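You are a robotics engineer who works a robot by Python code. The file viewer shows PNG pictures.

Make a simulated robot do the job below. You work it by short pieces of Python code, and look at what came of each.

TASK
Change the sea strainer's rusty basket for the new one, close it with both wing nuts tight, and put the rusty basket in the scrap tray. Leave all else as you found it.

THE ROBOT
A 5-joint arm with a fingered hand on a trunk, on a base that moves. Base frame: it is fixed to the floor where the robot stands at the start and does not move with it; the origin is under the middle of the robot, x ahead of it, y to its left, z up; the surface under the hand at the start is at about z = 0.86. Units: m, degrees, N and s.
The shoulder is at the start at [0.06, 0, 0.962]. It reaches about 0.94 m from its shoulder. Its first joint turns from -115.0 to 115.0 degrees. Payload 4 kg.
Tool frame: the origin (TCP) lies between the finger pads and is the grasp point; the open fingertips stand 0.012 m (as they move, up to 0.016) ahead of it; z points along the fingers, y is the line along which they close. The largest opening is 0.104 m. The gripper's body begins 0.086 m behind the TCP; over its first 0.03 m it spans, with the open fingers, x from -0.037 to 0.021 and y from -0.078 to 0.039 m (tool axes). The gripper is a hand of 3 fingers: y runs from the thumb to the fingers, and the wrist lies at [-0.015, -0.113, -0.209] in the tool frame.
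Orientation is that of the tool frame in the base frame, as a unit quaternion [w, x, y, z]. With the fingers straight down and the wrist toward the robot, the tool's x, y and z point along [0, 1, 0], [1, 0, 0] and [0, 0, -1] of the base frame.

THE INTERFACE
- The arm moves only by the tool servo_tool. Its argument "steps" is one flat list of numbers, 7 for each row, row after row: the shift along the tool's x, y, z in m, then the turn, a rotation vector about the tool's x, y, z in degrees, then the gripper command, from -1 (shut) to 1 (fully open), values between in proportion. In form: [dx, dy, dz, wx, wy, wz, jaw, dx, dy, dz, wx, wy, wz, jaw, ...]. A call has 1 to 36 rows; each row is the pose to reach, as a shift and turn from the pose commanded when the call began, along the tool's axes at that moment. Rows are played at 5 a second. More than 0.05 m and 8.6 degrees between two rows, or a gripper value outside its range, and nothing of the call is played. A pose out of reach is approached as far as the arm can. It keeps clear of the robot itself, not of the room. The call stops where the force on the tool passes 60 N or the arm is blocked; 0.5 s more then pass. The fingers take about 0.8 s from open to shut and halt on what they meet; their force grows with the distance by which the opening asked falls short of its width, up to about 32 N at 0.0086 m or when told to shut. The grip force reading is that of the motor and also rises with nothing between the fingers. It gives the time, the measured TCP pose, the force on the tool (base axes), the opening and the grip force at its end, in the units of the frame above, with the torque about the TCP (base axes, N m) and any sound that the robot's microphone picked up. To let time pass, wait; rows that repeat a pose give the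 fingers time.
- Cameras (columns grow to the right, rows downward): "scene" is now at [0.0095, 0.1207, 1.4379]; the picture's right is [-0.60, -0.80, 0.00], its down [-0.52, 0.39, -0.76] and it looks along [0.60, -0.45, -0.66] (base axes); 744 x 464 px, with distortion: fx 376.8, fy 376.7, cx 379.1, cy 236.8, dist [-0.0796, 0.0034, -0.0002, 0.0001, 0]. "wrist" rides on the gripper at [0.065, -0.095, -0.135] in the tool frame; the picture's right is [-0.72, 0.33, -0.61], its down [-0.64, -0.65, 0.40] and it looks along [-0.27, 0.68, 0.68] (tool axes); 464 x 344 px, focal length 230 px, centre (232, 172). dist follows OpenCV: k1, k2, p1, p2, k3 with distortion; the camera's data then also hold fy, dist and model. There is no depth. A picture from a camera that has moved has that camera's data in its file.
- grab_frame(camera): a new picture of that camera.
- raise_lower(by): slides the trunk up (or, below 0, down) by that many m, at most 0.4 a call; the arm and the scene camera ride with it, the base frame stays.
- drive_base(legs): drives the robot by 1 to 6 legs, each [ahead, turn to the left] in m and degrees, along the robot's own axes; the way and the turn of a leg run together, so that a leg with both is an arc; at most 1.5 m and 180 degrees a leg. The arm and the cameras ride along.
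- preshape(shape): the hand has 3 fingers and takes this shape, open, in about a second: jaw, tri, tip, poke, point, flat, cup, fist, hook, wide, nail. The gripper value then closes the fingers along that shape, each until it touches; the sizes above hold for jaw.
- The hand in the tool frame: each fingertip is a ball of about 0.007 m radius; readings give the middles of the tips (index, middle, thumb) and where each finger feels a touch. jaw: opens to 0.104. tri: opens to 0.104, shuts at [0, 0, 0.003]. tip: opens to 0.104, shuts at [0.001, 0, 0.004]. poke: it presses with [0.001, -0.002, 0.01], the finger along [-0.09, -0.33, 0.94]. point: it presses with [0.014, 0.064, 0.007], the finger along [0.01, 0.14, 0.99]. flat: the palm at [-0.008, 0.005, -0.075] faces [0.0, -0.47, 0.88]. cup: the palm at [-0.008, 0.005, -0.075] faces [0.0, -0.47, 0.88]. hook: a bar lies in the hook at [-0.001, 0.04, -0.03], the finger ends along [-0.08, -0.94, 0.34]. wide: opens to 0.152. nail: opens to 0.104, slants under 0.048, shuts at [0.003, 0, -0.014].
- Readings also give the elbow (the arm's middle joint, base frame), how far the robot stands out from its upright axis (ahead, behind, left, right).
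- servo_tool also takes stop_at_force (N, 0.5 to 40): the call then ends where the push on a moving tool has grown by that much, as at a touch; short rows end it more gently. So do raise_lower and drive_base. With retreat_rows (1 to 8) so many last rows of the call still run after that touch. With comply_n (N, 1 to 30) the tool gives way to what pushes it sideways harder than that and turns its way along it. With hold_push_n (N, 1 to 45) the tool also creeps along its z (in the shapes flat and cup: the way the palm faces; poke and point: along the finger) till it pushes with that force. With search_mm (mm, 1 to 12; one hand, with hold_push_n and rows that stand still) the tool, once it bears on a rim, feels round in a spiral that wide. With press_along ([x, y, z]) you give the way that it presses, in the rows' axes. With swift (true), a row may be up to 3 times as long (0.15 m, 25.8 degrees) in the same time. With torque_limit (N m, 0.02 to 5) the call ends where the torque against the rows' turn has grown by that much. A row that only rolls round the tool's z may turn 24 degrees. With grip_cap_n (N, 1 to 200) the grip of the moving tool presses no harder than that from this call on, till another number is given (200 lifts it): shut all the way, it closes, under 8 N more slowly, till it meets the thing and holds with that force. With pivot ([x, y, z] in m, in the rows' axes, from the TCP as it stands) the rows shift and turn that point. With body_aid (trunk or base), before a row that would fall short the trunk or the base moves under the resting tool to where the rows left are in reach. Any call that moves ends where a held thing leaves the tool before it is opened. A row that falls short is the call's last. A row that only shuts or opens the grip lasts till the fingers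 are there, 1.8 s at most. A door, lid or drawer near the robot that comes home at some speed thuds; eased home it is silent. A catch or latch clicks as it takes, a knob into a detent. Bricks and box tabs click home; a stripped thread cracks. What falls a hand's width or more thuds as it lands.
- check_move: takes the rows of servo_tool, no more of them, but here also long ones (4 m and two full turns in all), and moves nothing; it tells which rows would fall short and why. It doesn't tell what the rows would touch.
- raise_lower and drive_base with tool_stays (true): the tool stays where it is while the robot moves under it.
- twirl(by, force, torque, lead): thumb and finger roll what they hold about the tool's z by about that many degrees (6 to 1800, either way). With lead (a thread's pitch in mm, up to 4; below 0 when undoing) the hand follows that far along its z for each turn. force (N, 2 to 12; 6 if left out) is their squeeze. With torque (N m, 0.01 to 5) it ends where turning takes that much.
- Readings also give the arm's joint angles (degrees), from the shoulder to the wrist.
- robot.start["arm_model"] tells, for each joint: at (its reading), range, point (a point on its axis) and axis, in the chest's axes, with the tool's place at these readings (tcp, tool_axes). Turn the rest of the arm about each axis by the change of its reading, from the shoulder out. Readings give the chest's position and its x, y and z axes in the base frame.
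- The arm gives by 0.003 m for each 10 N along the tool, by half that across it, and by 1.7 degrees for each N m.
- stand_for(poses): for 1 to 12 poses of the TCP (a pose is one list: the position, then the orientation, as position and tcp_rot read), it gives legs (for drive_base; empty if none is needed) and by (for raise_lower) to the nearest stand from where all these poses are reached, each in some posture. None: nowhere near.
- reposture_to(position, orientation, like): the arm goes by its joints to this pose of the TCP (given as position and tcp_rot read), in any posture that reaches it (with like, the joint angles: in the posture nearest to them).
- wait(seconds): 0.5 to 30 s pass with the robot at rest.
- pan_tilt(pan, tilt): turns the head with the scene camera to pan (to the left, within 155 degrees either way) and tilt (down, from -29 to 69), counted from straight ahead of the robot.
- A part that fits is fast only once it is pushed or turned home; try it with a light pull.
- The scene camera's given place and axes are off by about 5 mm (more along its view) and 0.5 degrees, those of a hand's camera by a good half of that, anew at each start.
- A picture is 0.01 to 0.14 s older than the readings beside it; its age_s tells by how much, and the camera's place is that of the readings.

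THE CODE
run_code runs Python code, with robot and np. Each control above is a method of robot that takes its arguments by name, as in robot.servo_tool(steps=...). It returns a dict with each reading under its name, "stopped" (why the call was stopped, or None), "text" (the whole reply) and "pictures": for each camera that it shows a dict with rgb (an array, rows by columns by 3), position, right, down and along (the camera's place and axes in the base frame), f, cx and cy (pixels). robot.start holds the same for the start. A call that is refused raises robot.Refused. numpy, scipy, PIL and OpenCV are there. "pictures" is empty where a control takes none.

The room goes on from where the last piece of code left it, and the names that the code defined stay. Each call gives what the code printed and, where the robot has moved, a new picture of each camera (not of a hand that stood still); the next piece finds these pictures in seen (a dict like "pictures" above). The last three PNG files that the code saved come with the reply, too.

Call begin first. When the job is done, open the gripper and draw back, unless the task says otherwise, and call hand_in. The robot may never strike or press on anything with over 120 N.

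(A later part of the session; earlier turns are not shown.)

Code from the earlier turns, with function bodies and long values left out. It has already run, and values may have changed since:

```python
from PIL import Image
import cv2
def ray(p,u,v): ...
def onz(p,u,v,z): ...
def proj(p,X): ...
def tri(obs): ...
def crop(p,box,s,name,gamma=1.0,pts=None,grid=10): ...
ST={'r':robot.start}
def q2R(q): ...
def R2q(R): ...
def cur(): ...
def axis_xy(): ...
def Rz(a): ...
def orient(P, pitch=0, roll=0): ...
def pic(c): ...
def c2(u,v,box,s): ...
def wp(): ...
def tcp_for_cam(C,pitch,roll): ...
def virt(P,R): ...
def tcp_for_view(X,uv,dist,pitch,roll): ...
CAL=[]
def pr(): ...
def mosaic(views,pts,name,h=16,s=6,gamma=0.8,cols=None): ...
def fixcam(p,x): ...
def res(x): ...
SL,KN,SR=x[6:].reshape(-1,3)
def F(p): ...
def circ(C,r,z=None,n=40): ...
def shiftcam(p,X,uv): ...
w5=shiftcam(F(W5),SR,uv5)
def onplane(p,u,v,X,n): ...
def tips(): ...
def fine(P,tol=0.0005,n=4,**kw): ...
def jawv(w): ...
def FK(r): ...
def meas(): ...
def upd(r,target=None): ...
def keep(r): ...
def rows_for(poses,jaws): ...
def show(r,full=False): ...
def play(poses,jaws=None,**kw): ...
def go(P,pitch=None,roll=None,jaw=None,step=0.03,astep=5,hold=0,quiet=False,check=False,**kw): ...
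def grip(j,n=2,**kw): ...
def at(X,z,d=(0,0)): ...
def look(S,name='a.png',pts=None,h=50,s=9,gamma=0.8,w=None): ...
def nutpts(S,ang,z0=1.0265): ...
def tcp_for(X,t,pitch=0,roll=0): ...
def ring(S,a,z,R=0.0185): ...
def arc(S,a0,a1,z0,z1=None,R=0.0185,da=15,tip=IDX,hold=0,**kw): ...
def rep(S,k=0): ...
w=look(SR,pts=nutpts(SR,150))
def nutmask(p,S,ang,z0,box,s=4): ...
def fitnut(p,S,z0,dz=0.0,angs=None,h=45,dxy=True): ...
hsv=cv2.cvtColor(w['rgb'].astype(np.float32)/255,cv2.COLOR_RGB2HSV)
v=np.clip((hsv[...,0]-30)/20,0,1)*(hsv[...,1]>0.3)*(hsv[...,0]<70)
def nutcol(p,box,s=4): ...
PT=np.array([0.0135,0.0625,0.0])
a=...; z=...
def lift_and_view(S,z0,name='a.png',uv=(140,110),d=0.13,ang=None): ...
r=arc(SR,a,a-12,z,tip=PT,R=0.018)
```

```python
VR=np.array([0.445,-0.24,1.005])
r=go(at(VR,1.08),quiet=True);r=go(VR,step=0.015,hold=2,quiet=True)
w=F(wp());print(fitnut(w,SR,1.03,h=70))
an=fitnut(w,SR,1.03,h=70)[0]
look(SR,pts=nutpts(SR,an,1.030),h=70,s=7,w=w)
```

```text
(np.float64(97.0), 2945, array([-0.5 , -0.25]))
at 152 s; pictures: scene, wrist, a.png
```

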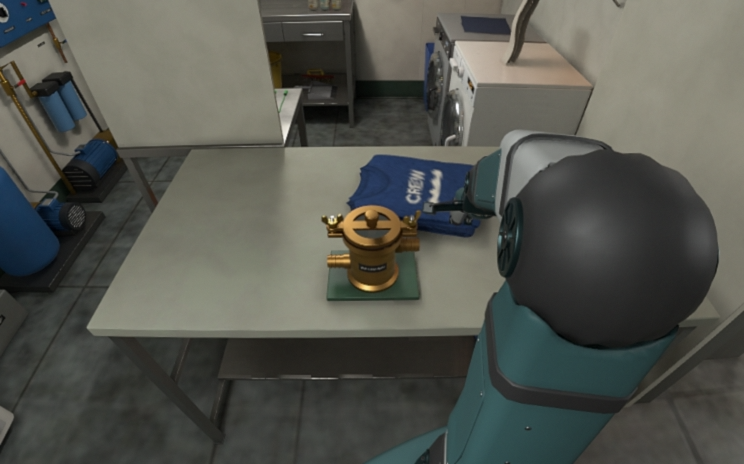

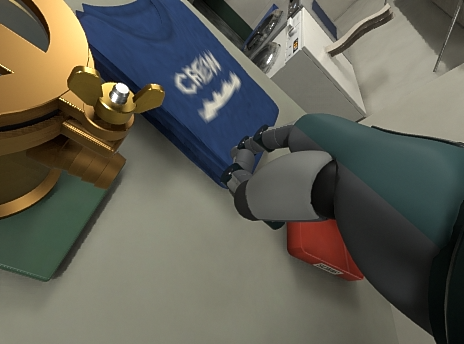

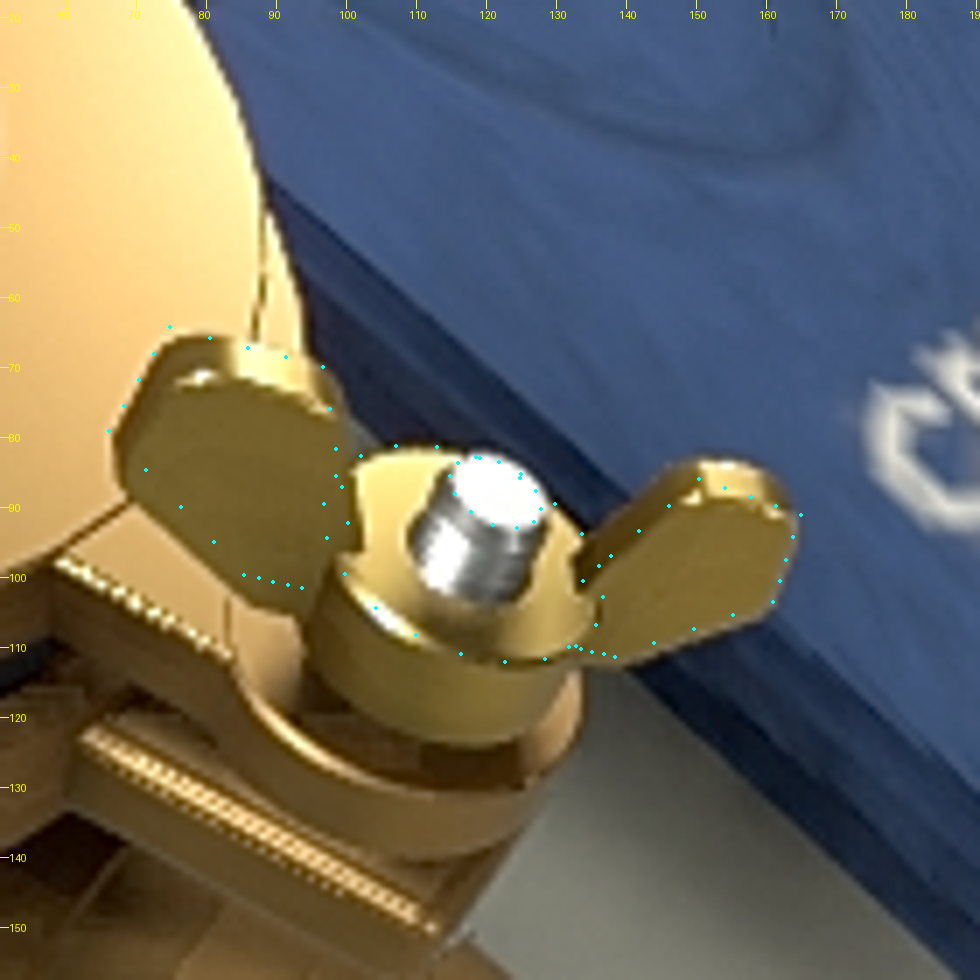

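```python
NUT={'R':997.,'L':72.}
def z0of(k): return 1.0265+(NUT[k]-72)/360*0.00125
r=go(at(VR,1.09),quiet=True)
r=go(tcp_for(ring(SL,25,1.085),PT),quiet=True)
r=go(tcp_for(ring(SL,25,1.065),PT),quiet=True)
r=go(tcp_for(ring(SL,25,1.0425),PT),step=0.006,stop_at_force=4,hold=2,quiet=True);rep(SL)
a=25
for i in range(16):
    da=10 if i<2 else 5
    r=arc(SL,a,a+da,1.0425,tip=PT,hold=2,R=0.018);a+=da;print(a,end=' ');rep(SL)
    if r['stopped'] or np.linalg.norm(r['ft_force'])>30:break
```

```text
tip ang 23 R 18.0 z 1.0399 F [-0.2 -0.2 -0. ] tip_t [0.0132, 0.0619, 0.0001]  
35 tip ang 32 R 17.2 z 1.0420 F [-0.4  0.4 -0.3] tip_t [0.0132, 0.0619, 0.0001]  
45 tip ang 43 R 19.3 z 1.0423 F [ 1.  -0.8 -0.4] tip_t [0.0143, 0.0632, 0.0004] | touch ang 66 r 15.2 z 1.0497 Tq 0.020  
50 tip ang 42 R 17.9 z 1.0406 F [ 1.1 -1.1  0.4] tip_t [0.0137, 0.0641, 0.0007] | touch ang 65 r 15.5 z 1.0492 Tq 0.023  
55 tip ang 46 R 16.4 z 1.0413 F [ 3.3 -1.3 -0.2] tip_t [0.0127, 0.0622, 0.0004] | touch ang 65 r 15.3 z 1.0499 Tq 0.054  
60 tip ang 54 R 16.8 z 1.0408 F [ 2.9 -1.9  0.6] tip_t [0.0137, 0.062, 0.0002] | touch ang 75 r 14.8 z 1.0488 Tq 0.049  
65 tip ang 58 R 16.6 z 1.0413 F [ 2.3 -1.3  1. ] tip_t [0.0137, 0.062, 0.0002] | touch ang 78 r 15.5 z 1.0496 Tq 0.038  
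70 tip ang 65 R 18.4 z 1.0430 F [ 2.8 -0.7  0.4] tip_t [0.0143, 0.0628, -0.0002] | touch ang 89 r 15.5 z 1.0501 Tq 0.044  
75 tip ang 74 R 17.6 z 1.0416 F [ 2.6 -0.6 -0.6] tip_t [0.0141, 0.0622, -0.0007] | touch ang 96 r 16.1 z 1.0490 Tq 0.040  
80 tip ang 81 R 17.8 z 1.0425 F [ 2.4 -0.1  0.4] tip_t [0.0134, 0.0618, 0.0] | touch ang 97 r 16.7 z 1.0494 Tq 0.040  
85 tip ang 86 R 17.3 z 1.0424 F [ 2.4  0.3 -0.7] tip_t [0.0137, 0.061, -0.0001] | touch ang 103 r 16.2 z 1.0490 Tq 0.039  
90 tip ang 87 R 17.7 z 1.0411 F [2.2 0.2 0.9] tip_t [0.0138, 0.0623, -0.0017] | touch ang 106 r 15.9 z 1.0477 Tq 0.033  
95 tip ang 91 R 18.7 z 1.0424 F [2.2 0.3 0.3] tip_t [0.0136, 0.0621, 0.0] | touch ang 114 r 16.7 z 1.0498 Tq 0.035  
100 tip ang 101 R 17.3 z 1.0422 F [ 2.2  0.6 -0.1] tip_t [0.0136, 0.0621, 0.0] | touch ang 122 r 15.7 z 1.0488 Tq 0.035  
105 tip ang 106 R 18.9 z 1.0425 F [ 2.   0.9 -0.2] tip_t [0.0141, 0.0627, -0.0009] | touch ang 123 r 18.5 z 1.0492 Tq 0.039  
110 tip ang 110 R 19.9 z 1.0427 F [ 2.3  0.7 -0.1] tip_t [0.0138, 0.0623, 0.0] | touch ang 128 r 19.1 z 1.0479 Tq 0.043  
115 tip ang 112 R 19.2 z 1.0445 F [1.7 1.3 0. ] tip_t [0.0134, 0.0633, -0.0003] | touch ang 131 r 18.3 z 1.0494 Tq 0.040
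at 172 s; pictures: scene, wrist
```

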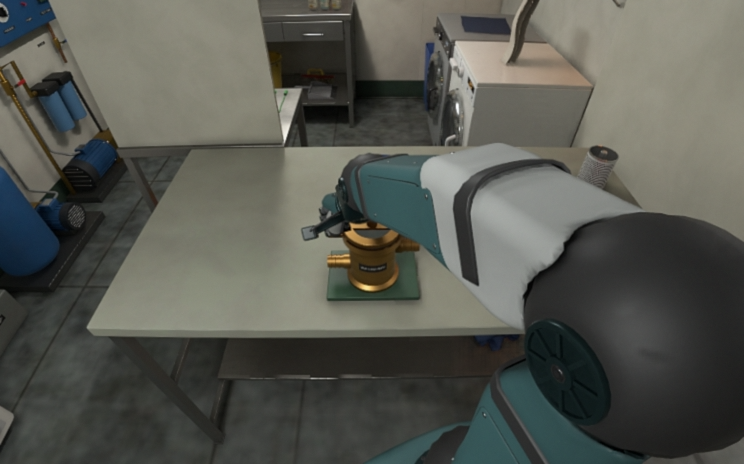

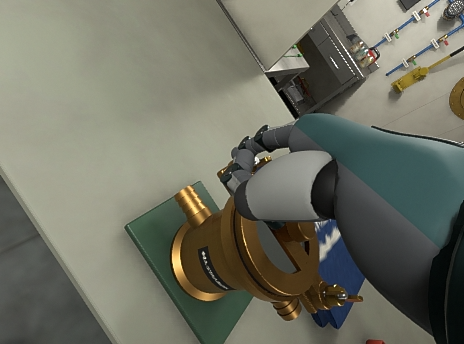

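```python
LEAD=27
def zf(th): return 1.0265+(th-72)/360*0.00125+0.0155
def spin(S,k,a,a_end,sg=1,chunk=360,fmax=12,R=0.018,dz=0):
    while sg*(a_end-a)>0.1:
        b=a+sg*min(chunk,abs(a_end-a))
        r=arc(S,a,b,zf(a+sg*LEAD)+dz,zf(b+sg*LEAD)+dz,da=15,tip=PT,hold=1,R=R,stop_at_force=fmax)
        print(round(b),end=' ');rep(S)
        if r['stopped']: print('STOP');return None
        a=b;NUT[k]=a+sg*LEAD
        if 'touch' not in r: print('no touch');return a
    return a
a=spin(SL,'L',115,70+360*8)
print(NUT,z0of('L'))
```

```text
475 tip ang 121 R 21.1 z 1.0441 F [0.8 1.4 0.1] tip_t [0.0141, 0.06, 0.0007] | touch ang 136 r 18.6 z 1.0483 Tq 0.029  
835 tip ang 118 R 19.0 z 1.0457 F [ 0.9  1.5 -0.3] tip_t [0.0143, 0.0616, -0.0001] | touch ang 136 r 17.8 z 1.0505 Tq 0.030  
1195 tip ang 116 R 19.7 z 1.0452 F [1.6 1.1 0.2] tip_t [0.0143, 0.0608, 0.0011] | touch ang 132 r 19.3 z 1.0499 Tq 0.037  
1555 tip ang 112 R 18.3 z 1.0472 F [-0.4  0.1  0.7] tip_t [0.0137, 0.0629, -0.0004]  
no touch
{'R': 997.0, 'L': 1582} 1.0317430555555556
at 193 s; pictures: scene, wrist
```

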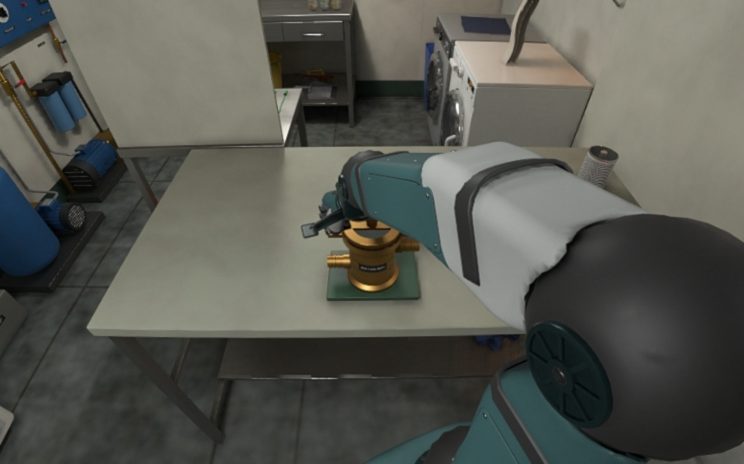

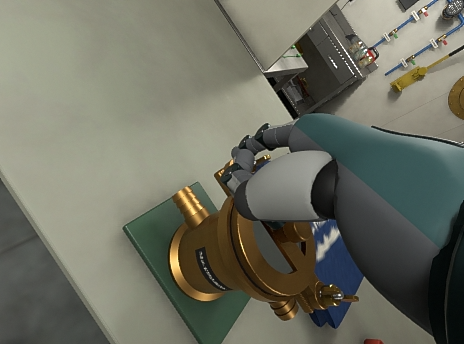

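```python
def viewL(z0=None,h=50,s=9,name='a.png'):
    z0=z0 or z0of('L')
    r=go(at(ST['cmd'][0],max(1.095,ST['cmd'][0][2])),step=0.015,quiet=True)
    r=go([0.475,-0.11,1.095],pitch=15,quiet=True)
    r=go([0.475,-0.11,1.082],pitch=15,quiet=True,hold=2)
    w=F(wp());f=fitnut(w,SL,z0,h=60);print('L',f)
    look(SL,name,pts=nutpts(SL,f[0],z0),h=h,s=s,w=w);return w,f[0]
def viewR(z0=None,h=70,s=7,name='a.png'):
    z0=z0 or z0of('R')
    r=go(at(ST['cmd'][0],max(1.095,ST['cmd'][0][2])),step=0.015,quiet=True)
    r=go(at(VR,1.095),pitch=0,quiet=True);r=go(VR+[0,0,0.008],step=0.02,hold=2,quiet=True)
    w=F(wp());f=fitnut(w,SR,z0,h=70);print('R',f)
    look(SR,name,pts=nutpts(SR,f[0],z0),h=h,s=s,w=w);return w,f[0]
w,an=viewL()
```

```text
L (np.float64(143.0), 75, array([1.  , 0.75]))
at 196 s; pictures: scene, wrist, a.png
```

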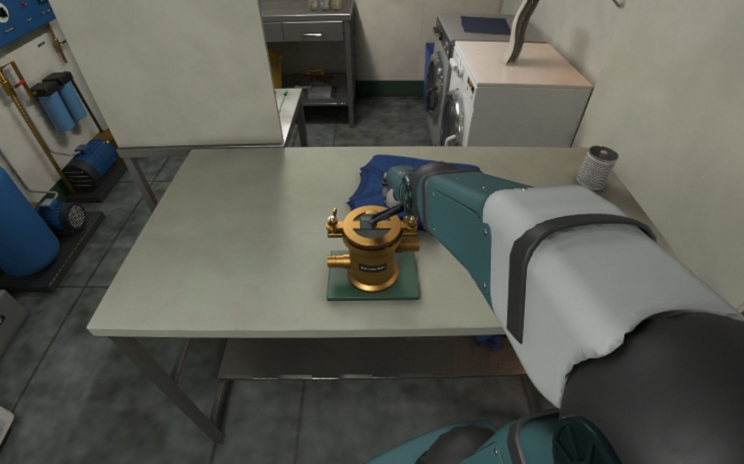

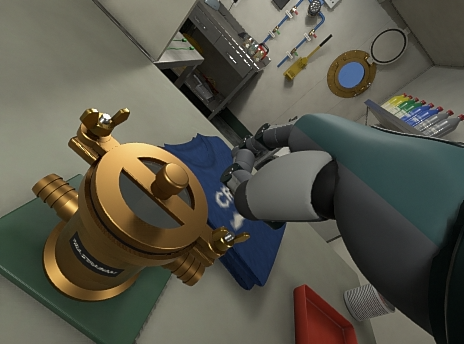

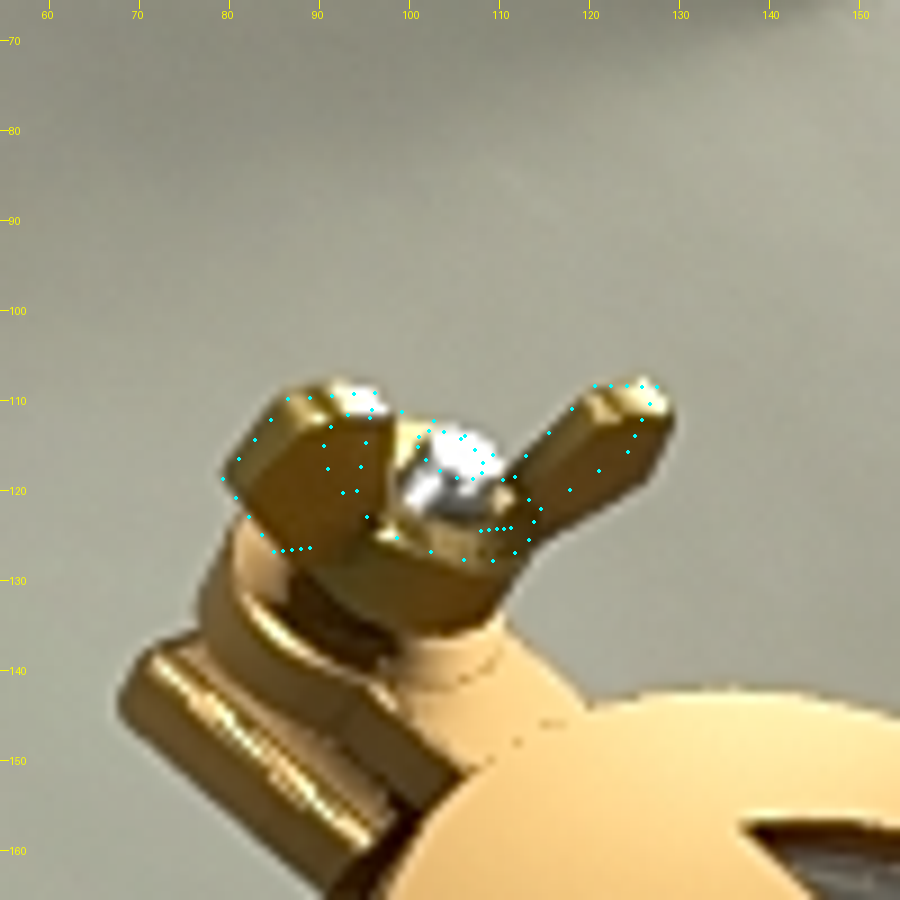

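```python
SS={'L':SL,'R':SR}
def engage(k,sg=1,back=65):
    S=SS[k];a=NUT[k]-sg*back;z=zf(NUT[k])
    top=max(z+0.03,1.085)
    r=go(at(ST['cmd'][0],max(top,ST['cmd'][0][2])),step=0.015,quiet=True)
    r=go(tcp_for(ring(S,a,top,0.018),PT),pitch=0,roll=0,quiet=True)
    r=go(tcp_for(ring(S,a,z+0.018,0.018),PT),step=0.015,quiet=True)
    r=go(tcp_for(ring(S,a,z,0.018),PT),step=0.006,stop_at_force=4,hold=1,quiet=True);rep(S)
    return None if r['stopped'] else a
def spin(S,k,a,a_end,sg=1,chunk=360,fmax=12,R=0.018,dz=0):
    miss=0
    while sg*(a_end-a)>0.1:
        b=a+sg*min(chunk,abs(a_end-a))
        r=arc(S,a,b,zf(a+sg*LEAD)+dz,zf(b+sg*LEAD)+dz,da=15,tip=PT,hold=1,R=R,stop_at_force=fmax)
        print(round(b),end=' ');rep(S)
        if r['stopped']: print('STOP');return None
        a=b;NUT[k]=a+sg*LEAD
        miss=0 if 'touch' in r else miss+1
        if miss>1: print('no touch twice');return a
    return a
def backoff(k,a,sg=1):
    r=arc(SS[k],a,a-sg*15,zf(NUT[k]),tip=PT,R=0.018)
    r=go(ST['cmd'][0]+[0,0,0.025],step=0.008,quiet=True)
a=engage('L'); a=spin(SL,'L',a,3600+60); backoff('L',a); print(NUT,z0of('L'))
w,an=viewL(name='a.png')
a=engage('R'); a=spin(SR,'R',a,3600+43); backoff('R',a); print(NUT,z0of('R'))
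w,an=viewR(name='b.png')
```

```text
tip ang 72 R 18.4 z 1.0479 F [ 0.5 -0.5 -0.7] tip_t [0.0128, 0.0634, -0.0009]  
1877 tip ang 76 R 17.8 z 1.0487 F [-0.1  0.6  0.9] tip_t [0.0128, 0.0634, -0.0009]  
2237 tip ang 72 R 16.3 z 1.0505 F [-0.3  0.1  0.8] tip_t [0.0128, 0.0634, -0.0009]  
no touch twice
{'R': 997.0, 'L': 2264} 1.034111111111111
L (np.float64(110.0), 464, array([-1.75,  1.5 ]))
stopped: None clock=217.5 position=[0.453, -0.1241, 1.084] ft_force=[0.0, 0.3, -0.7] torque=[0.0, -0.04, 0.01] grip_width=0.0959 gripper_force=0.0
    {'out of reach, approached as far as the arm can': 'row 2 (row 2: joint 2 at its end (1 is at the shoulder); short by 0.01 m and 2.0 degrees)'}
stopped: None clock=218.2 position=[0.4513, -0.1273, 1.0824] ft_force=[0.6, 0.3, 0.7] torque=[-0.01, 0.0, -0.01] grip_width=0.0959 gripper_force=0.1
    {'out of reach, approached as far as the arm can': 'row 1 (row 1: joint 2 at its end (1 is at the shoulder); short by 0.008 m and 1.0 degrees)'}
stopped: None clock=219.0 position=[0.4445, -0.1339, 1.0731] ft_force=[-0.7, 0.2, -0.2] torque=[-0.04, 0.0, -0.01] grip_width=0.0959 gripper_force=0.1
    {'out of reach, approached as far as the arm can': 'row 3 (row 3: joint 2 at its end (1 is at the shoulder); short by 0.007 m and 0.0 degrees)'}
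tip ang 25 R 18.0 z 1.0841 F [-0.7  0.2 -0.2] tip_t [0.0128, 0.0634, -0.0009]  
Traceback (most recent call last):
  File "code32", line 27, in <module>
    a=engage('R'); a=spin(SR,'R',a,3600+43); backoff('R',a); print(NUT,z0of('R'))
                     ~~~~^^^^^^^^^^^^^^^^^^
  File "code32", line 15, in spin
    r=arc(S,a,b,zf(a+sg*LEAD)+dz,zf(b+sg*LEAD)+dz,da=15,tip=PT,hold=1,R=R,stop_at_force=fmax)
  File "code21", line 19, in arc
    return play(poses+[poses[-1]]*hold,**kw)
  File "code18", line 42, in play
    r=robot.servo_tool(steps=rows_for(ch,jj),**kw)
Refused: row 1 steps farther than a row can; nothing moved
at 219 s; pictures: scene, wrist, a.png
```

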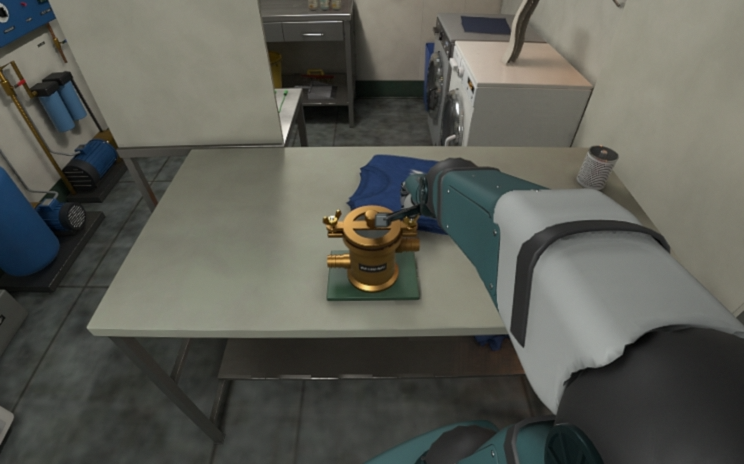

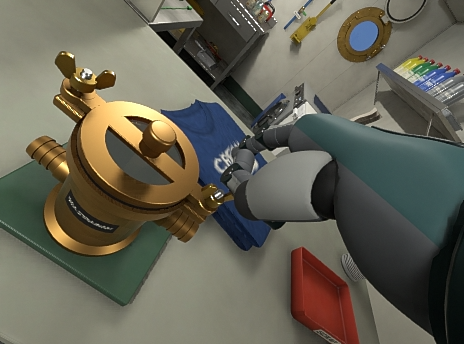

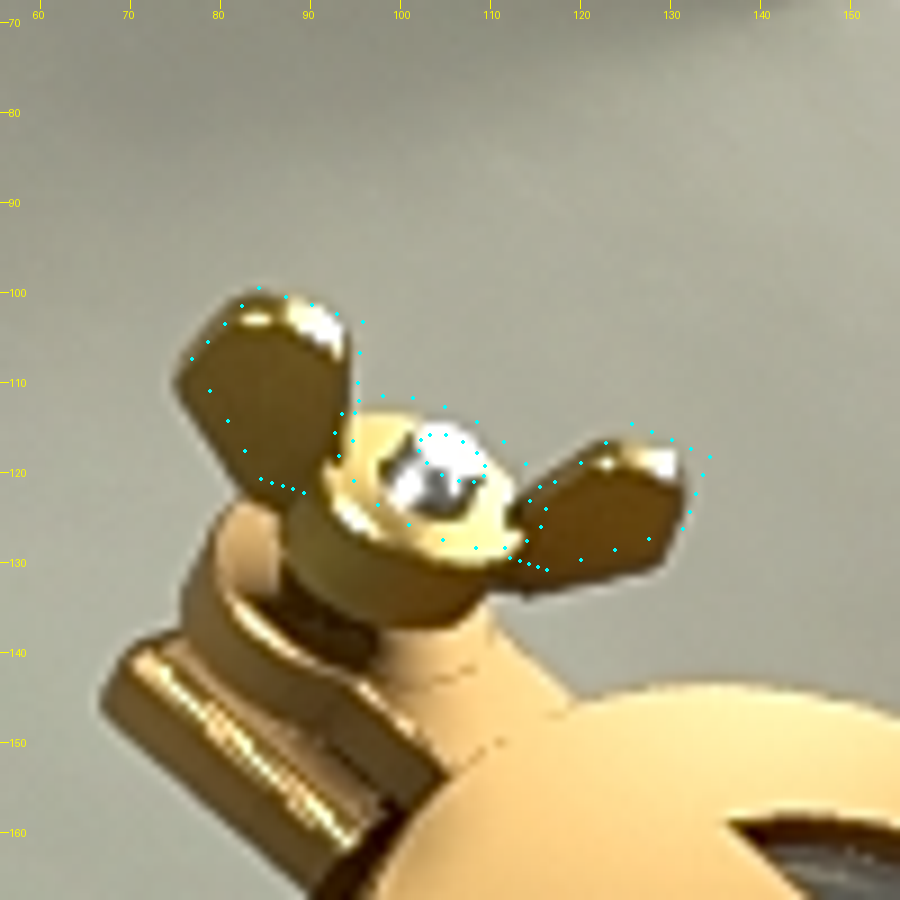

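```python
class Short(Exception): pass
def play(poses,jaws=None,**kw):
    jaws=jaws or [ST['jaw']]*len(poses)
    while poses:
        ch,poses=poses[:36],poses[36:];jj,jaws=jaws[:36],jaws[36:]
        r=robot.servo_tool(steps=rows_for(ch,jj),**kw)
        free=any(k in kw for k in('hold_push_n','comply_n'))
        upd(r,None if free else ch[-1]); ST['jaw']=jj[-1]
        if any('out of reach' in k for k in r): show(r); raise Short()
        if r.get('stopped'): break
    return r
print(pr(),ST['pitch'],ST['r']['joint angles'])
r=go([0.475,-0.14,1.095],pitch=0,roll=0,hold=1)
a=engage('R')
for i in range(14):
    a=spin(SR,'R',a,a+(90 if i<4 else 45))
    if a is None: break
print(NUT)
```

```text
(9.199999999999989, -0.3) 9.199999999999989 [21.1, -17.7, 0.0, 135.9, 0.0, 15.6, -0.3]
stopped: None clock=220.1 position=[0.4761, -0.137, 1.0945] ft_force=[0.7, 0.5, -0.6] torque=[-0.01, 0.0, -0.05] grip_width=0.0959 gripper_force=0.1
stopped: None clock=221.8 position=[0.4192, -0.1462, 1.0854] ft_force=[0.0, 0.8, 0.7] torque=[0.0, 0.03, 0.01] grip_width=0.0959 gripper_force=0.0
    {'out of reach, approached as far as the arm can': 'row 3 (row 3: joint 2 at its end (1 is at the shoulder); short by 0.006 m and 1.0 degrees)'}
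Traceback (most recent call last):
  File "code33", line 15, in <module>
    a=engage('R')
  File "code32", line 7, in engage
    r=go(tcp_for(ring(S,a,top,0.018),PT),pitch=0,roll=0,quiet=True)
  File "code18", line 62, in go
    r=play(poses,[j]*len(poses),**kw)
  File "code33", line 10, in play
    if any('out of reach' in k for k in r): show(r); raise Short()
                                                     ^^^^^^^^^^^^^
Short
at 222 s; pictures: scene, wrist
```

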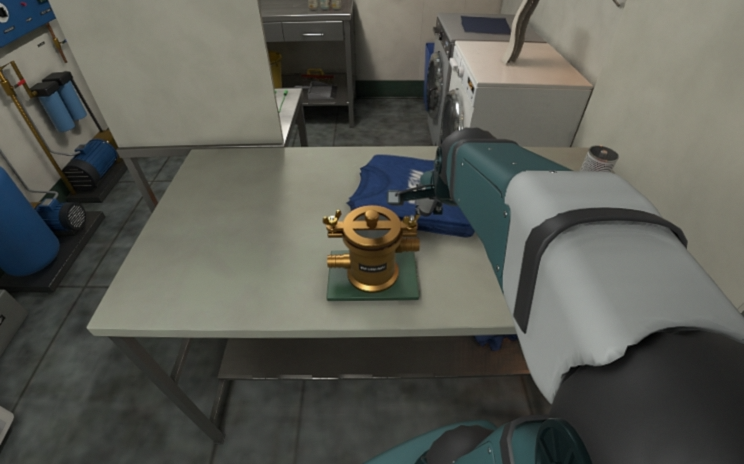

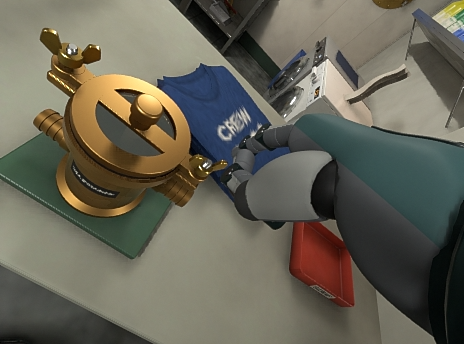

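```python
r=upd(robot.raise_lower(by=0.07));show(r)
r=go([0.43,-0.146,1.09],pitch=0,roll=0,hold=1);print(r['joint angles'])
a=engage('R');print(ST['r']['joint angles'])
for i in range(14):
    a=spin(SR,'R',a,a+(90 if i<4 else 45))
    if a is None: break
print(NUT)
```

```text
stopped: None clock=223.2 position=[0.4189, -0.1462, 1.1554] ft_force=[0.0, -0.2, -0.2] torque=[0.0, 0.0, 0.0] grip_width=0.0959 gripper_force=0.1
stopped: None clock=224.4 position=[0.4311, -0.1446, 1.0905] ft_force=[0.4, -0.3, -0.1] torque=[0.03, -0.01, -0.02] grip_width=0.0959 gripper_force=0.1
[23.6, -10.8, 0.0, 135.8, 0.0, 18.1, 0.4]
tip ang -144 R 17.7 z 1.0455 F [-0.6 -0.8  0. ] tip_t [0.0128, 0.0634, -0.0009]  
[24.8, -8.4, 0.0, 142.4, 0.0, 8.8, -0.2]
1022 tip ang -60 R 19.0 z 1.0455 F [-2.1 -1.3 -0.9] tip_t [0.0133, 0.0634, -0.0003] | touch ang -44 r 16.9 z 1.0476 Tq 0.041  
1112 tip ang 19 R 18.0 z 1.0467 F [ 1.8 -2.3  0.7] tip_t [0.0139, 0.065, -0.0007] | touch ang 42 r 15.4 z 1.0516 Tq 0.045  
1202 tip ang 123 R 19.6 z 1.0461 F [1.9 1.2 0.3] tip_t [0.0136, 0.0614, -0.0002] | touch ang 139 r 19.8 z 1.0506 Tq 0.043  
1292 tip ang -156 R 18.3 z 1.0454 F [-1.3  2.3  0.2] tip_t [0.0131, 0.0612, 0.0003] | touch ang -130 r 17.7 z 1.0487 Tq 0.044  
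1337 tip ang -110 R 20.2 z 1.0462 F [-2.9  0.3 -0.5] tip_t [0.0124, 0.062, 0.0002] | touch ang -87 r 16.5 z 1.0496 Tq 0.047  
1382 tip ang -60 R 22.0 z 1.0477 F [-1.4 -1.4 -0.5] tip_t [0.0127, 0.0642, -0.0007] | touch ang -43 r 19.9 z 1.0501 Tq 0.039  
1427 tip ang -18 R 18.9 z 1.0484 F [-1.1 -2.6 -0.7] tip_t [0.0137, 0.0631, -0.0001] | touch ang 3 r 16.8 z 1.0538 Tq 0.042  
1472 tip ang 23 R 18.7 z 1.0481 F [ 0.4 -2.3  0.6] tip_t [0.0137, 0.0639, -0.0008] | touch ang 40 r 16.3 z 1.0542 Tq 0.033  
1517 tip ang 82 R 19.4 z 1.0477 F [ 0.7 -0.6  0.1] tip_t [0.0145, 0.0614, 0.0001]  
1562 tip ang 118 R 18.4 z 1.0470 F [0.4 0.  1. ] tip_t [0.0128, 0.0636, -0.0002]  
1607 tip ang 166 R 18.3 z 1.0468 F [ 0.2 -0.4  0.5] tip_t [0.0128, 0.0636, -0.0002]  
1652 tip ang -146 R 18.7 z 1.0478 F [ 0.7  0.3 -0.3] tip_t [0.0128, 0.0636, -0.0002]  
1697 tip ang -104 R 19.5 z 1.0470 F [ 0.8  0.2 -0.6] tip_t [0.0128, 0.0636, -0.0002]  
1742 tip ang -58 R 19.4 z 1.0475 F [-1.   0.8  0. ] tip_t [0.0128, 0.0636, -0.0002]  
{'R': 1769.0, 'L': 2264}
at 246 s; pictures: scene, wrist
```

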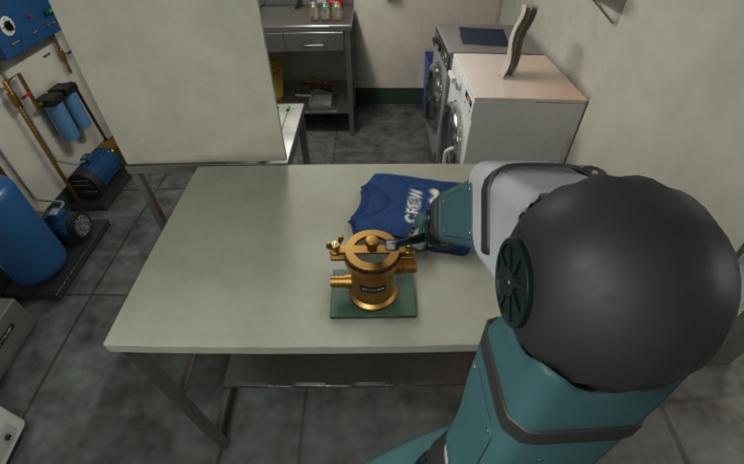

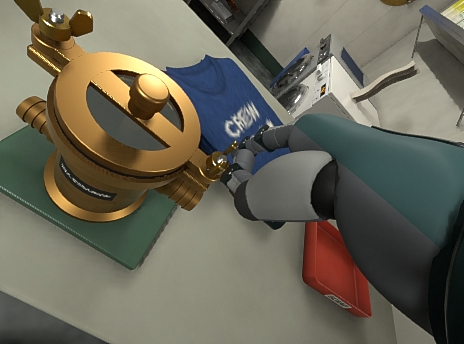

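```python
ZFREE=1.0315
def zf(th): return 1.0265+min(th-72,1440)/360*0.00125+0.0155
def z0of(k): return 1.0265+min(NUT[k]-72,1440)/360*0.00125
r=arc(SR,1742,1838,zf(1700),da=6,tip=PT,R=0.018,hold=1);rep(SR);NUT['R']=1865
backoff('R',1838)
w,an=viewR()
print(fitnut(w,SR,ZFREE,h=70))
```

```text
tip ang 29 R 18.0 z 1.0471 F [ 0.3  0.1 -0.6] tip_t [0.0128, 0.0636, -0.0002]  
R (np.float64(63.0), 2205, array([ 0. , -0.5]))
(np.float64(63.0), 2205, array([ 0. , -0.5]))
at 255 s; pictures: scene, wrist, a.png
```

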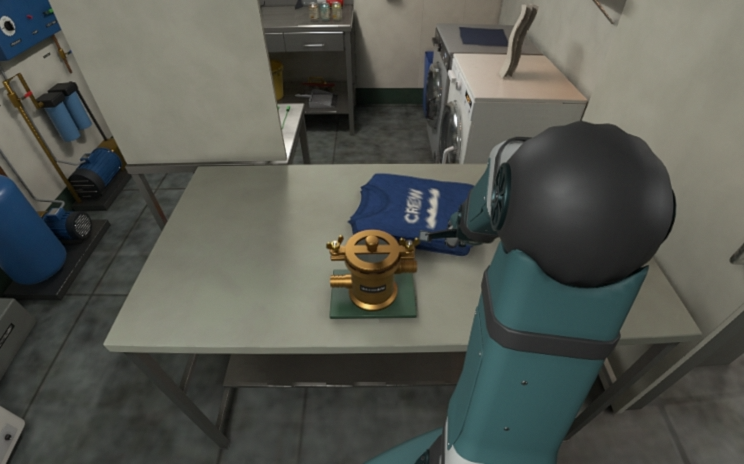

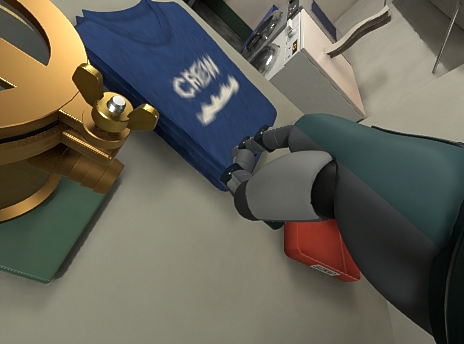

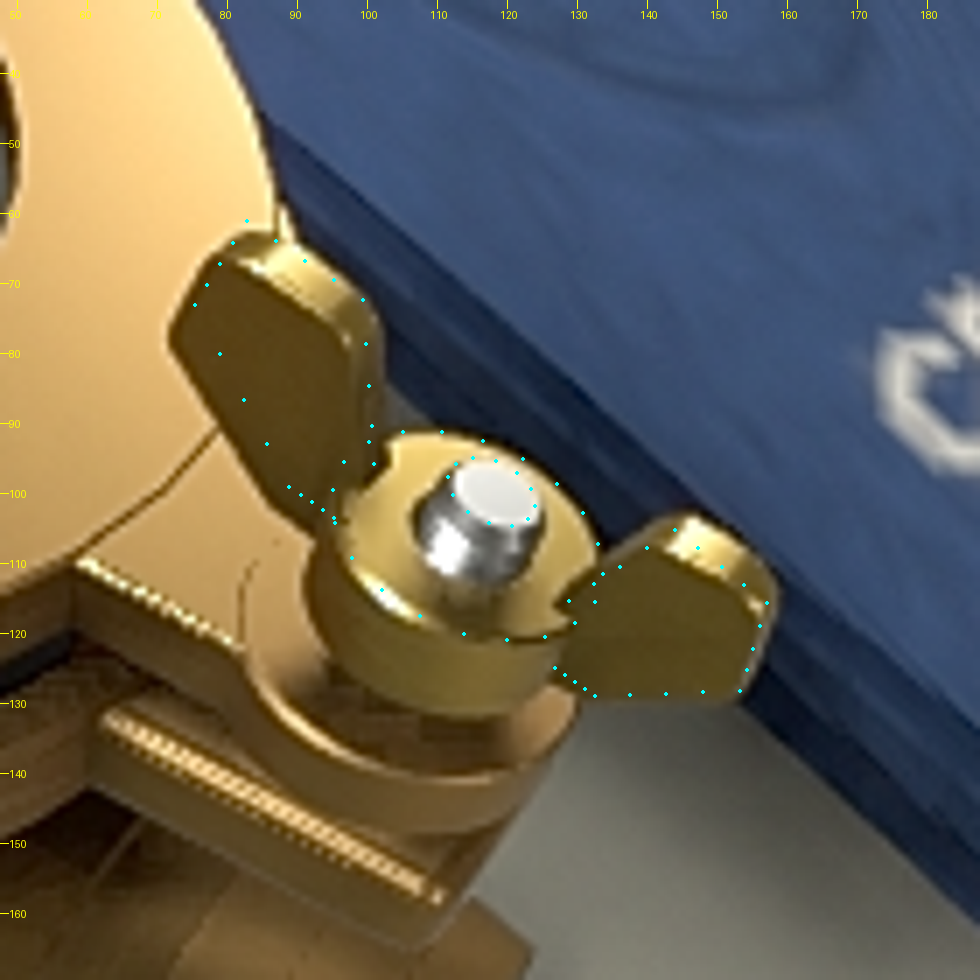

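```python
r=go(at(VR,1.10),quiet=True)
r=keep(robot.preshape(shape='tip'));ST['jaw']=1.
def hd(P): 
    R=orient(P);return R[:,0],R[:,1]
ex,ey=hd(SR)
r=go(at(SR,1.075)+ey*0.0008,jaw=jawv(0.036),hold=2,quiet=True)
r=go(at(SR,ZFREE+0.010)+ey*0.0008,step=0.005,hold=2,stop_at_force=4)
r=grip(-1,n=6,grip_cap_n=6); print(r['fingertips'],tips())
w=F(wp()); look(SR,pts=np.vstack([nutpts(SR,66,ZFREE),tips()]),w=w)
```

```text
stopped: None clock=260.3 position=[0.4913, -0.1524, 1.0408] ft_force=[0.6, -0.4, -0.4] torque=[-0.01, -0.01, -0.01] grip_width=0.0362 gripper_force=0.2
    {'mean force': [-0.24, 0.02, 0.1]}
stopped: None clock=262.9 position=[0.4913, -0.1523, 1.0409] ft_force=[0.1, 0.4, -0.9] torque=[-0.02, -0.02, 0.0] grip_width=0.0124 gripper_force=6.0
    {'mean force': [0.17, 0.27, 0.24], 'touch': [[-0.0005, 0.0085, 0.0035], None, [-0.0013, -0.0091, 0.0031]]}
[[0.0, 0.0141, 0.0046], [-0.009, -0.0034, -0.0581], [0.0004, -0.0154, 0.0034]] [[ 0.5045 -0.1573  1.0363]
 [ 0.485  -0.1594  1.099 ]
 [ 0.4771 -0.1464  1.0375]]
at 263 s; pictures: scene, wrist, a.png
```

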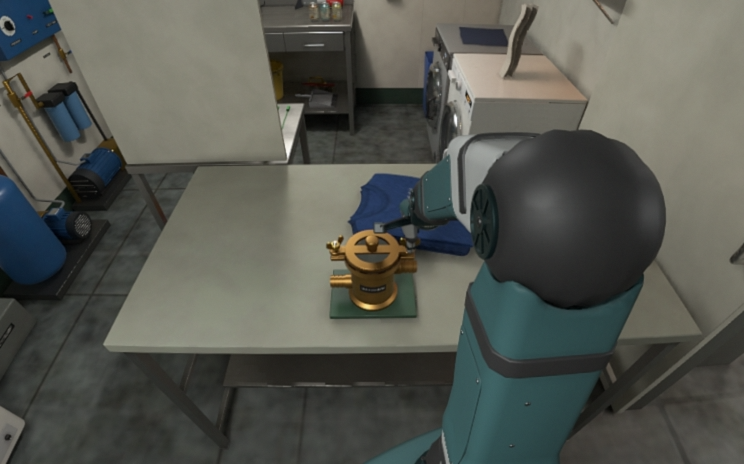

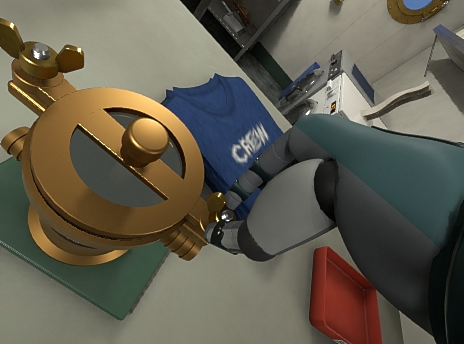

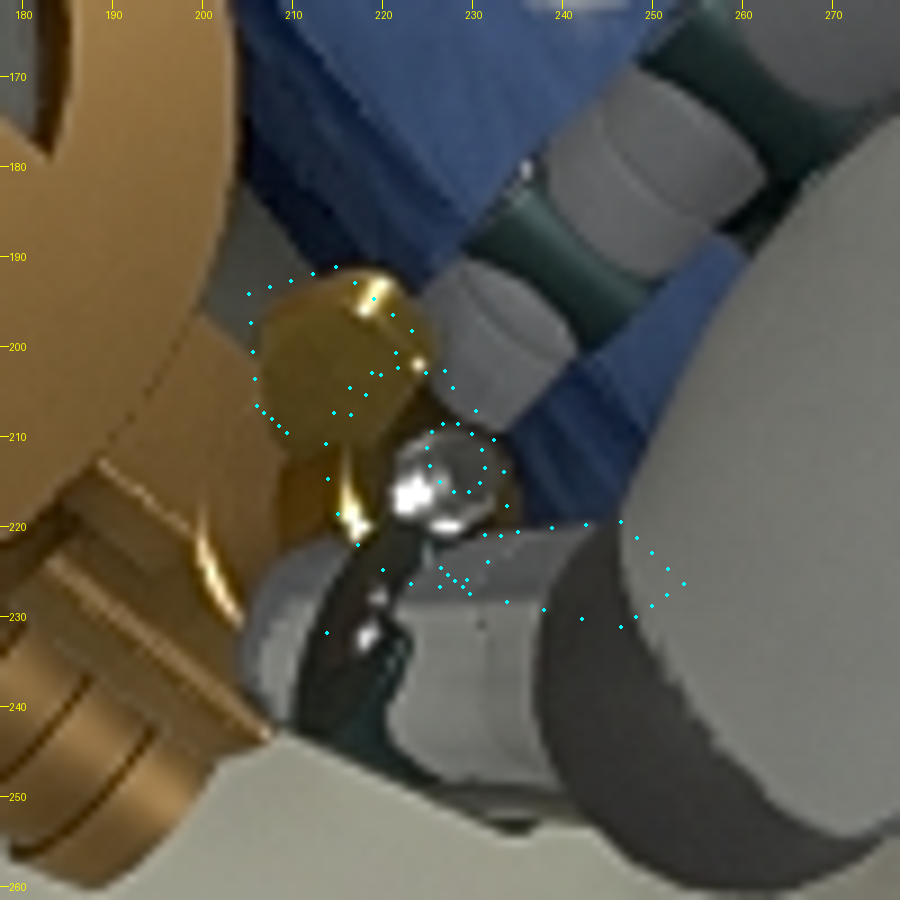

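```python
GR={'cmd':ST['cmd'][0].copy(),'w':w}
for i in range(3):
    r=go(ST['cmd'][0]+[0,0,0.004 if i<2 else 0.018],step=0.002,hold=2,stop_at_force=4);print(r['fingertips'])
    if r['stopped']:break
w=F(wp()); look(cur()[0],w=w)
```

```text
stopped: None clock=264.1 position=[0.4919, -0.153, 1.0466] ft_force=[-0.6, 1.6, -0.4] torque=[-0.01, 0.01, -0.01] grip_width=0.0123 gripper_force=6.2
    {'mean force': [-0.29, 0.2, 0.03], 'touch': [[-0.0007, 0.0085, 0.0044], None, [-0.0026, -0.0092, 0.0029]]}
[[0.0, 0.0141, 0.0046], [-0.0085, -0.0028, -0.0594], [0.0004, -0.0154, 0.0034]]
stopped: None clock=265.3 position=[0.4916, -0.1529, 1.0503] ft_force=[0.2, 0.1, 0.2] torque=[0.05, -0.04, -0.05] grip_width=0.0122 gripper_force=6.1
    {'mean force': [0.27, 0.35, -0.36], 'touch': [[-0.0006, 0.0092, 0.0038], None, [-0.0004, -0.0089, 0.0033]]}
[[0.0, 0.0141, 0.0046], [-0.0085, -0.0028, -0.0594], [0.0004, -0.0154, 0.0034]]
stopped: None clock=267.9 position=[0.4912, -0.1524, 1.0688] ft_force=[-0.6, 0.8, -1.7] torque=[-0.02, -0.01, 0.01] grip_width=0.0134 gripper_force=5.6
    {'mean force': [-0.08, 0.09, -0.5], 'touch': [[-0.0006, 0.0076, 0.0032], None, [-0.0002, -0.0099, 0.003]]}
[[0.0001, 0.013, 0.0036], [-0.0085, -0.0028, -0.0594], [-0.0002, -0.0163, 0.0029]]
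at 268 s; pictures: scene, wrist, a.png
```

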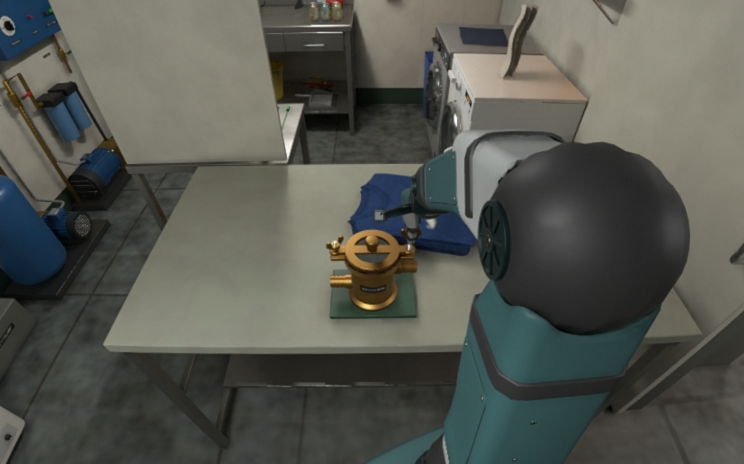

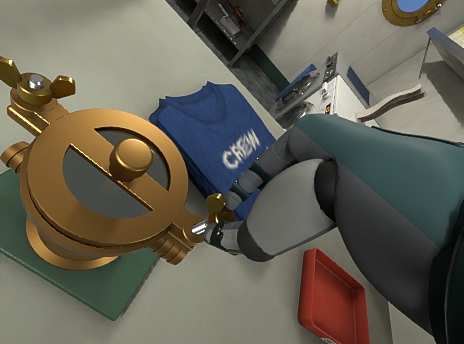

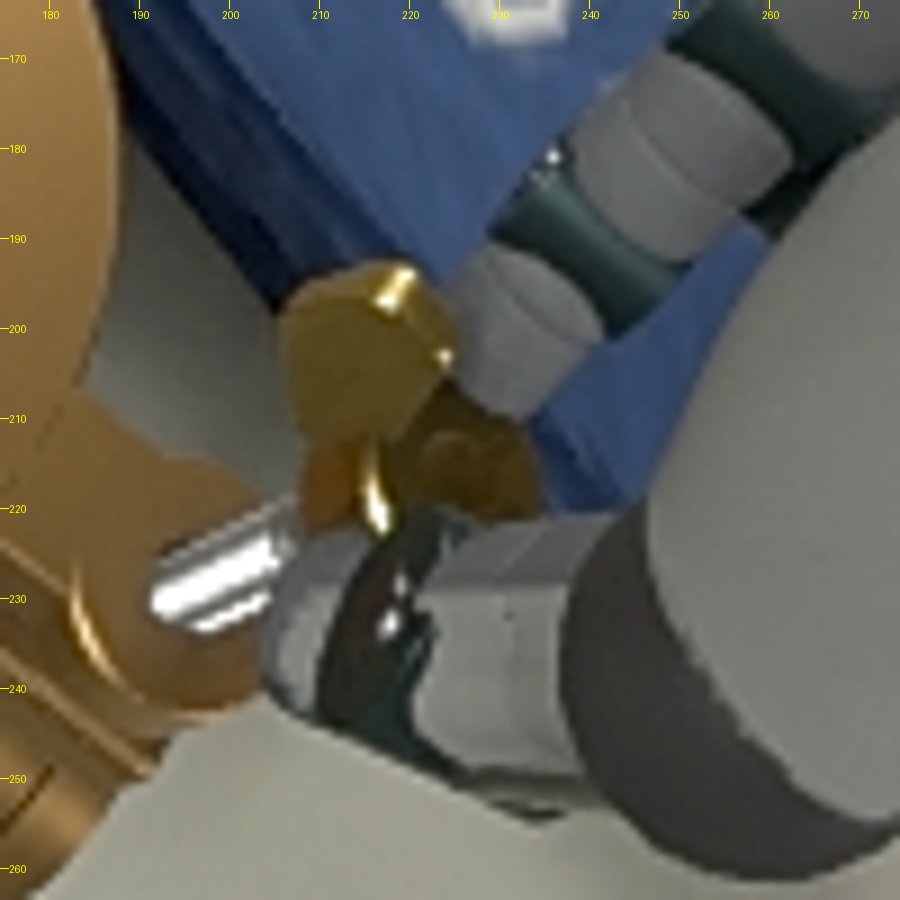

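```python
GR['wheld']=w
PNR=np.array([0.63,0.11,0.86])
r=go(at(SR,1.105),step=0.015,quiet=True)
r=go(at(PNR,1.105),step=0.025,quiet=True)
r=go(at(PNR,0.90),step=0.025,hold=1);print(r['joint angles'])
r=go(at(PNR,0.85),step=0.002,stop_at_force=2.5);print(r['fingertips'])
w=F(wp()); look(cur()[0],w=w)
```

```text
stopped: None clock=274.3 position=[0.6319, 0.1138, 0.9009] ft_force=[0.8, 0.2, 0.6] torque=[-0.01, 0.01, 0.0] grip_width=0.0123 gripper_force=5.7
    {'touch': [[-0.0006, 0.009, 0.0036], None, [-0.001, -0.0104, 0.0026]]}
[-9.6, 37.2, 0.0, 108.2, 0.0, -2.7, 0.2]
stopped: stopped in row 17: the force on the tool changed by as much as was asked; the commanded pose now lies on the row's line, as far along as the tool got clock=278.1 position=[0.6293, 0.1084, 0.8727] ft_force=[0.2, 0.0, -0.3] torque=[-0.02, 0.02, 0.0] grip_width=0.0168 gripper_force=3.7
    {'touch': [[-0.0011, 0.0088, 0.0043], None, [-0.0016, -0.0091, 0.0034]], 'stopped in row 17': "the force on the tool changed by as much as was asked; the commanded pose now lies on the row's line, as far along as the tool got"}
[[0.0016, 0.014, 0.004], [-0.0084, -0.0023, -0.0539], [-0.0004, -0.0151, 0.0029]]
at 278 s; pictures: scene, wrist, a.png
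```

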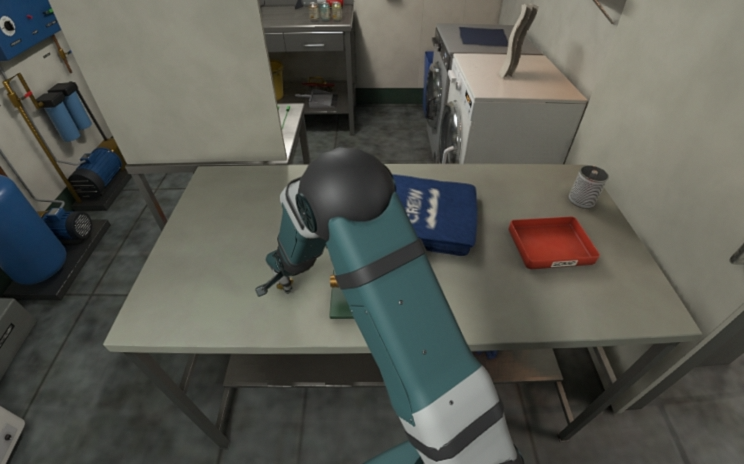

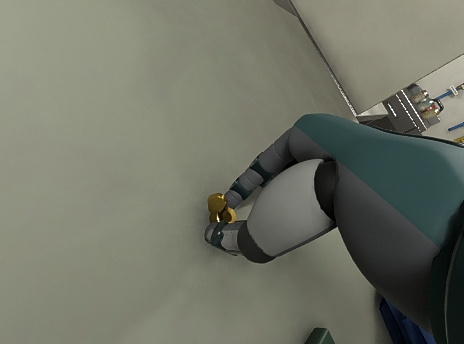

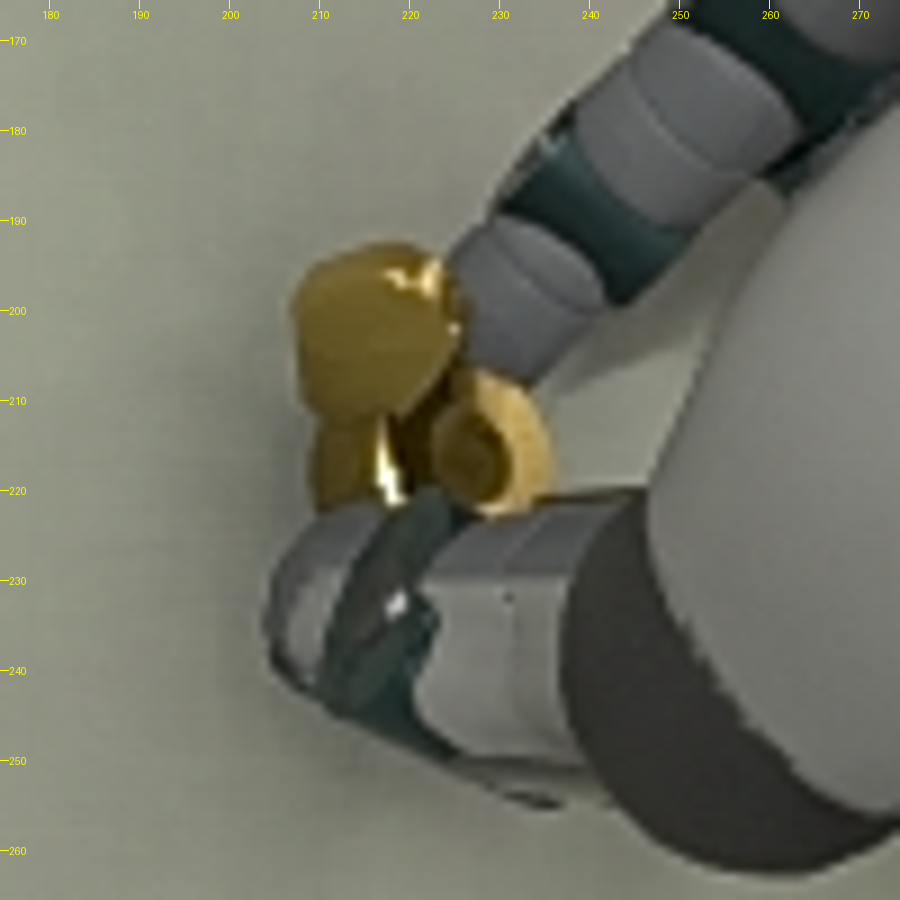

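```python
ZT=0.862
r=grip(jawv(0.036),n=3)
r=go(ST['cmd'][0]+[0,0,0.04],step=0.008,hold=1)
w=F(wp());f=fitnut(w,at(PNR,ZT),ZT);print(f);look(at(PNR,ZT+.01),pts=nutpts(at(PNR,ZT+.01),f[0],ZT),w=w)
```

```text
stopped: None clock=279.7 position=[0.6295, 0.1085, 0.8729] ft_force=[0.2, 1.1, 0.5] torque=[0.0, -0.03, -0.03] grip_width=0.0354 gripper_force=0.1
    {'mean force': [-0.18, -0.02, 0.29]}
stopped: None clock=281.3 position=[0.6301, 0.1084, 0.9111] ft_force=[1.0, -0.2, 0.2] torque=[0.0, 0.03, 0.02] grip_width=0.0355 gripper_force=0.1
(np.float64(100.0), 616, array([3., 1.]))
at 281 s; pictures: scene, wrist, a.png
```

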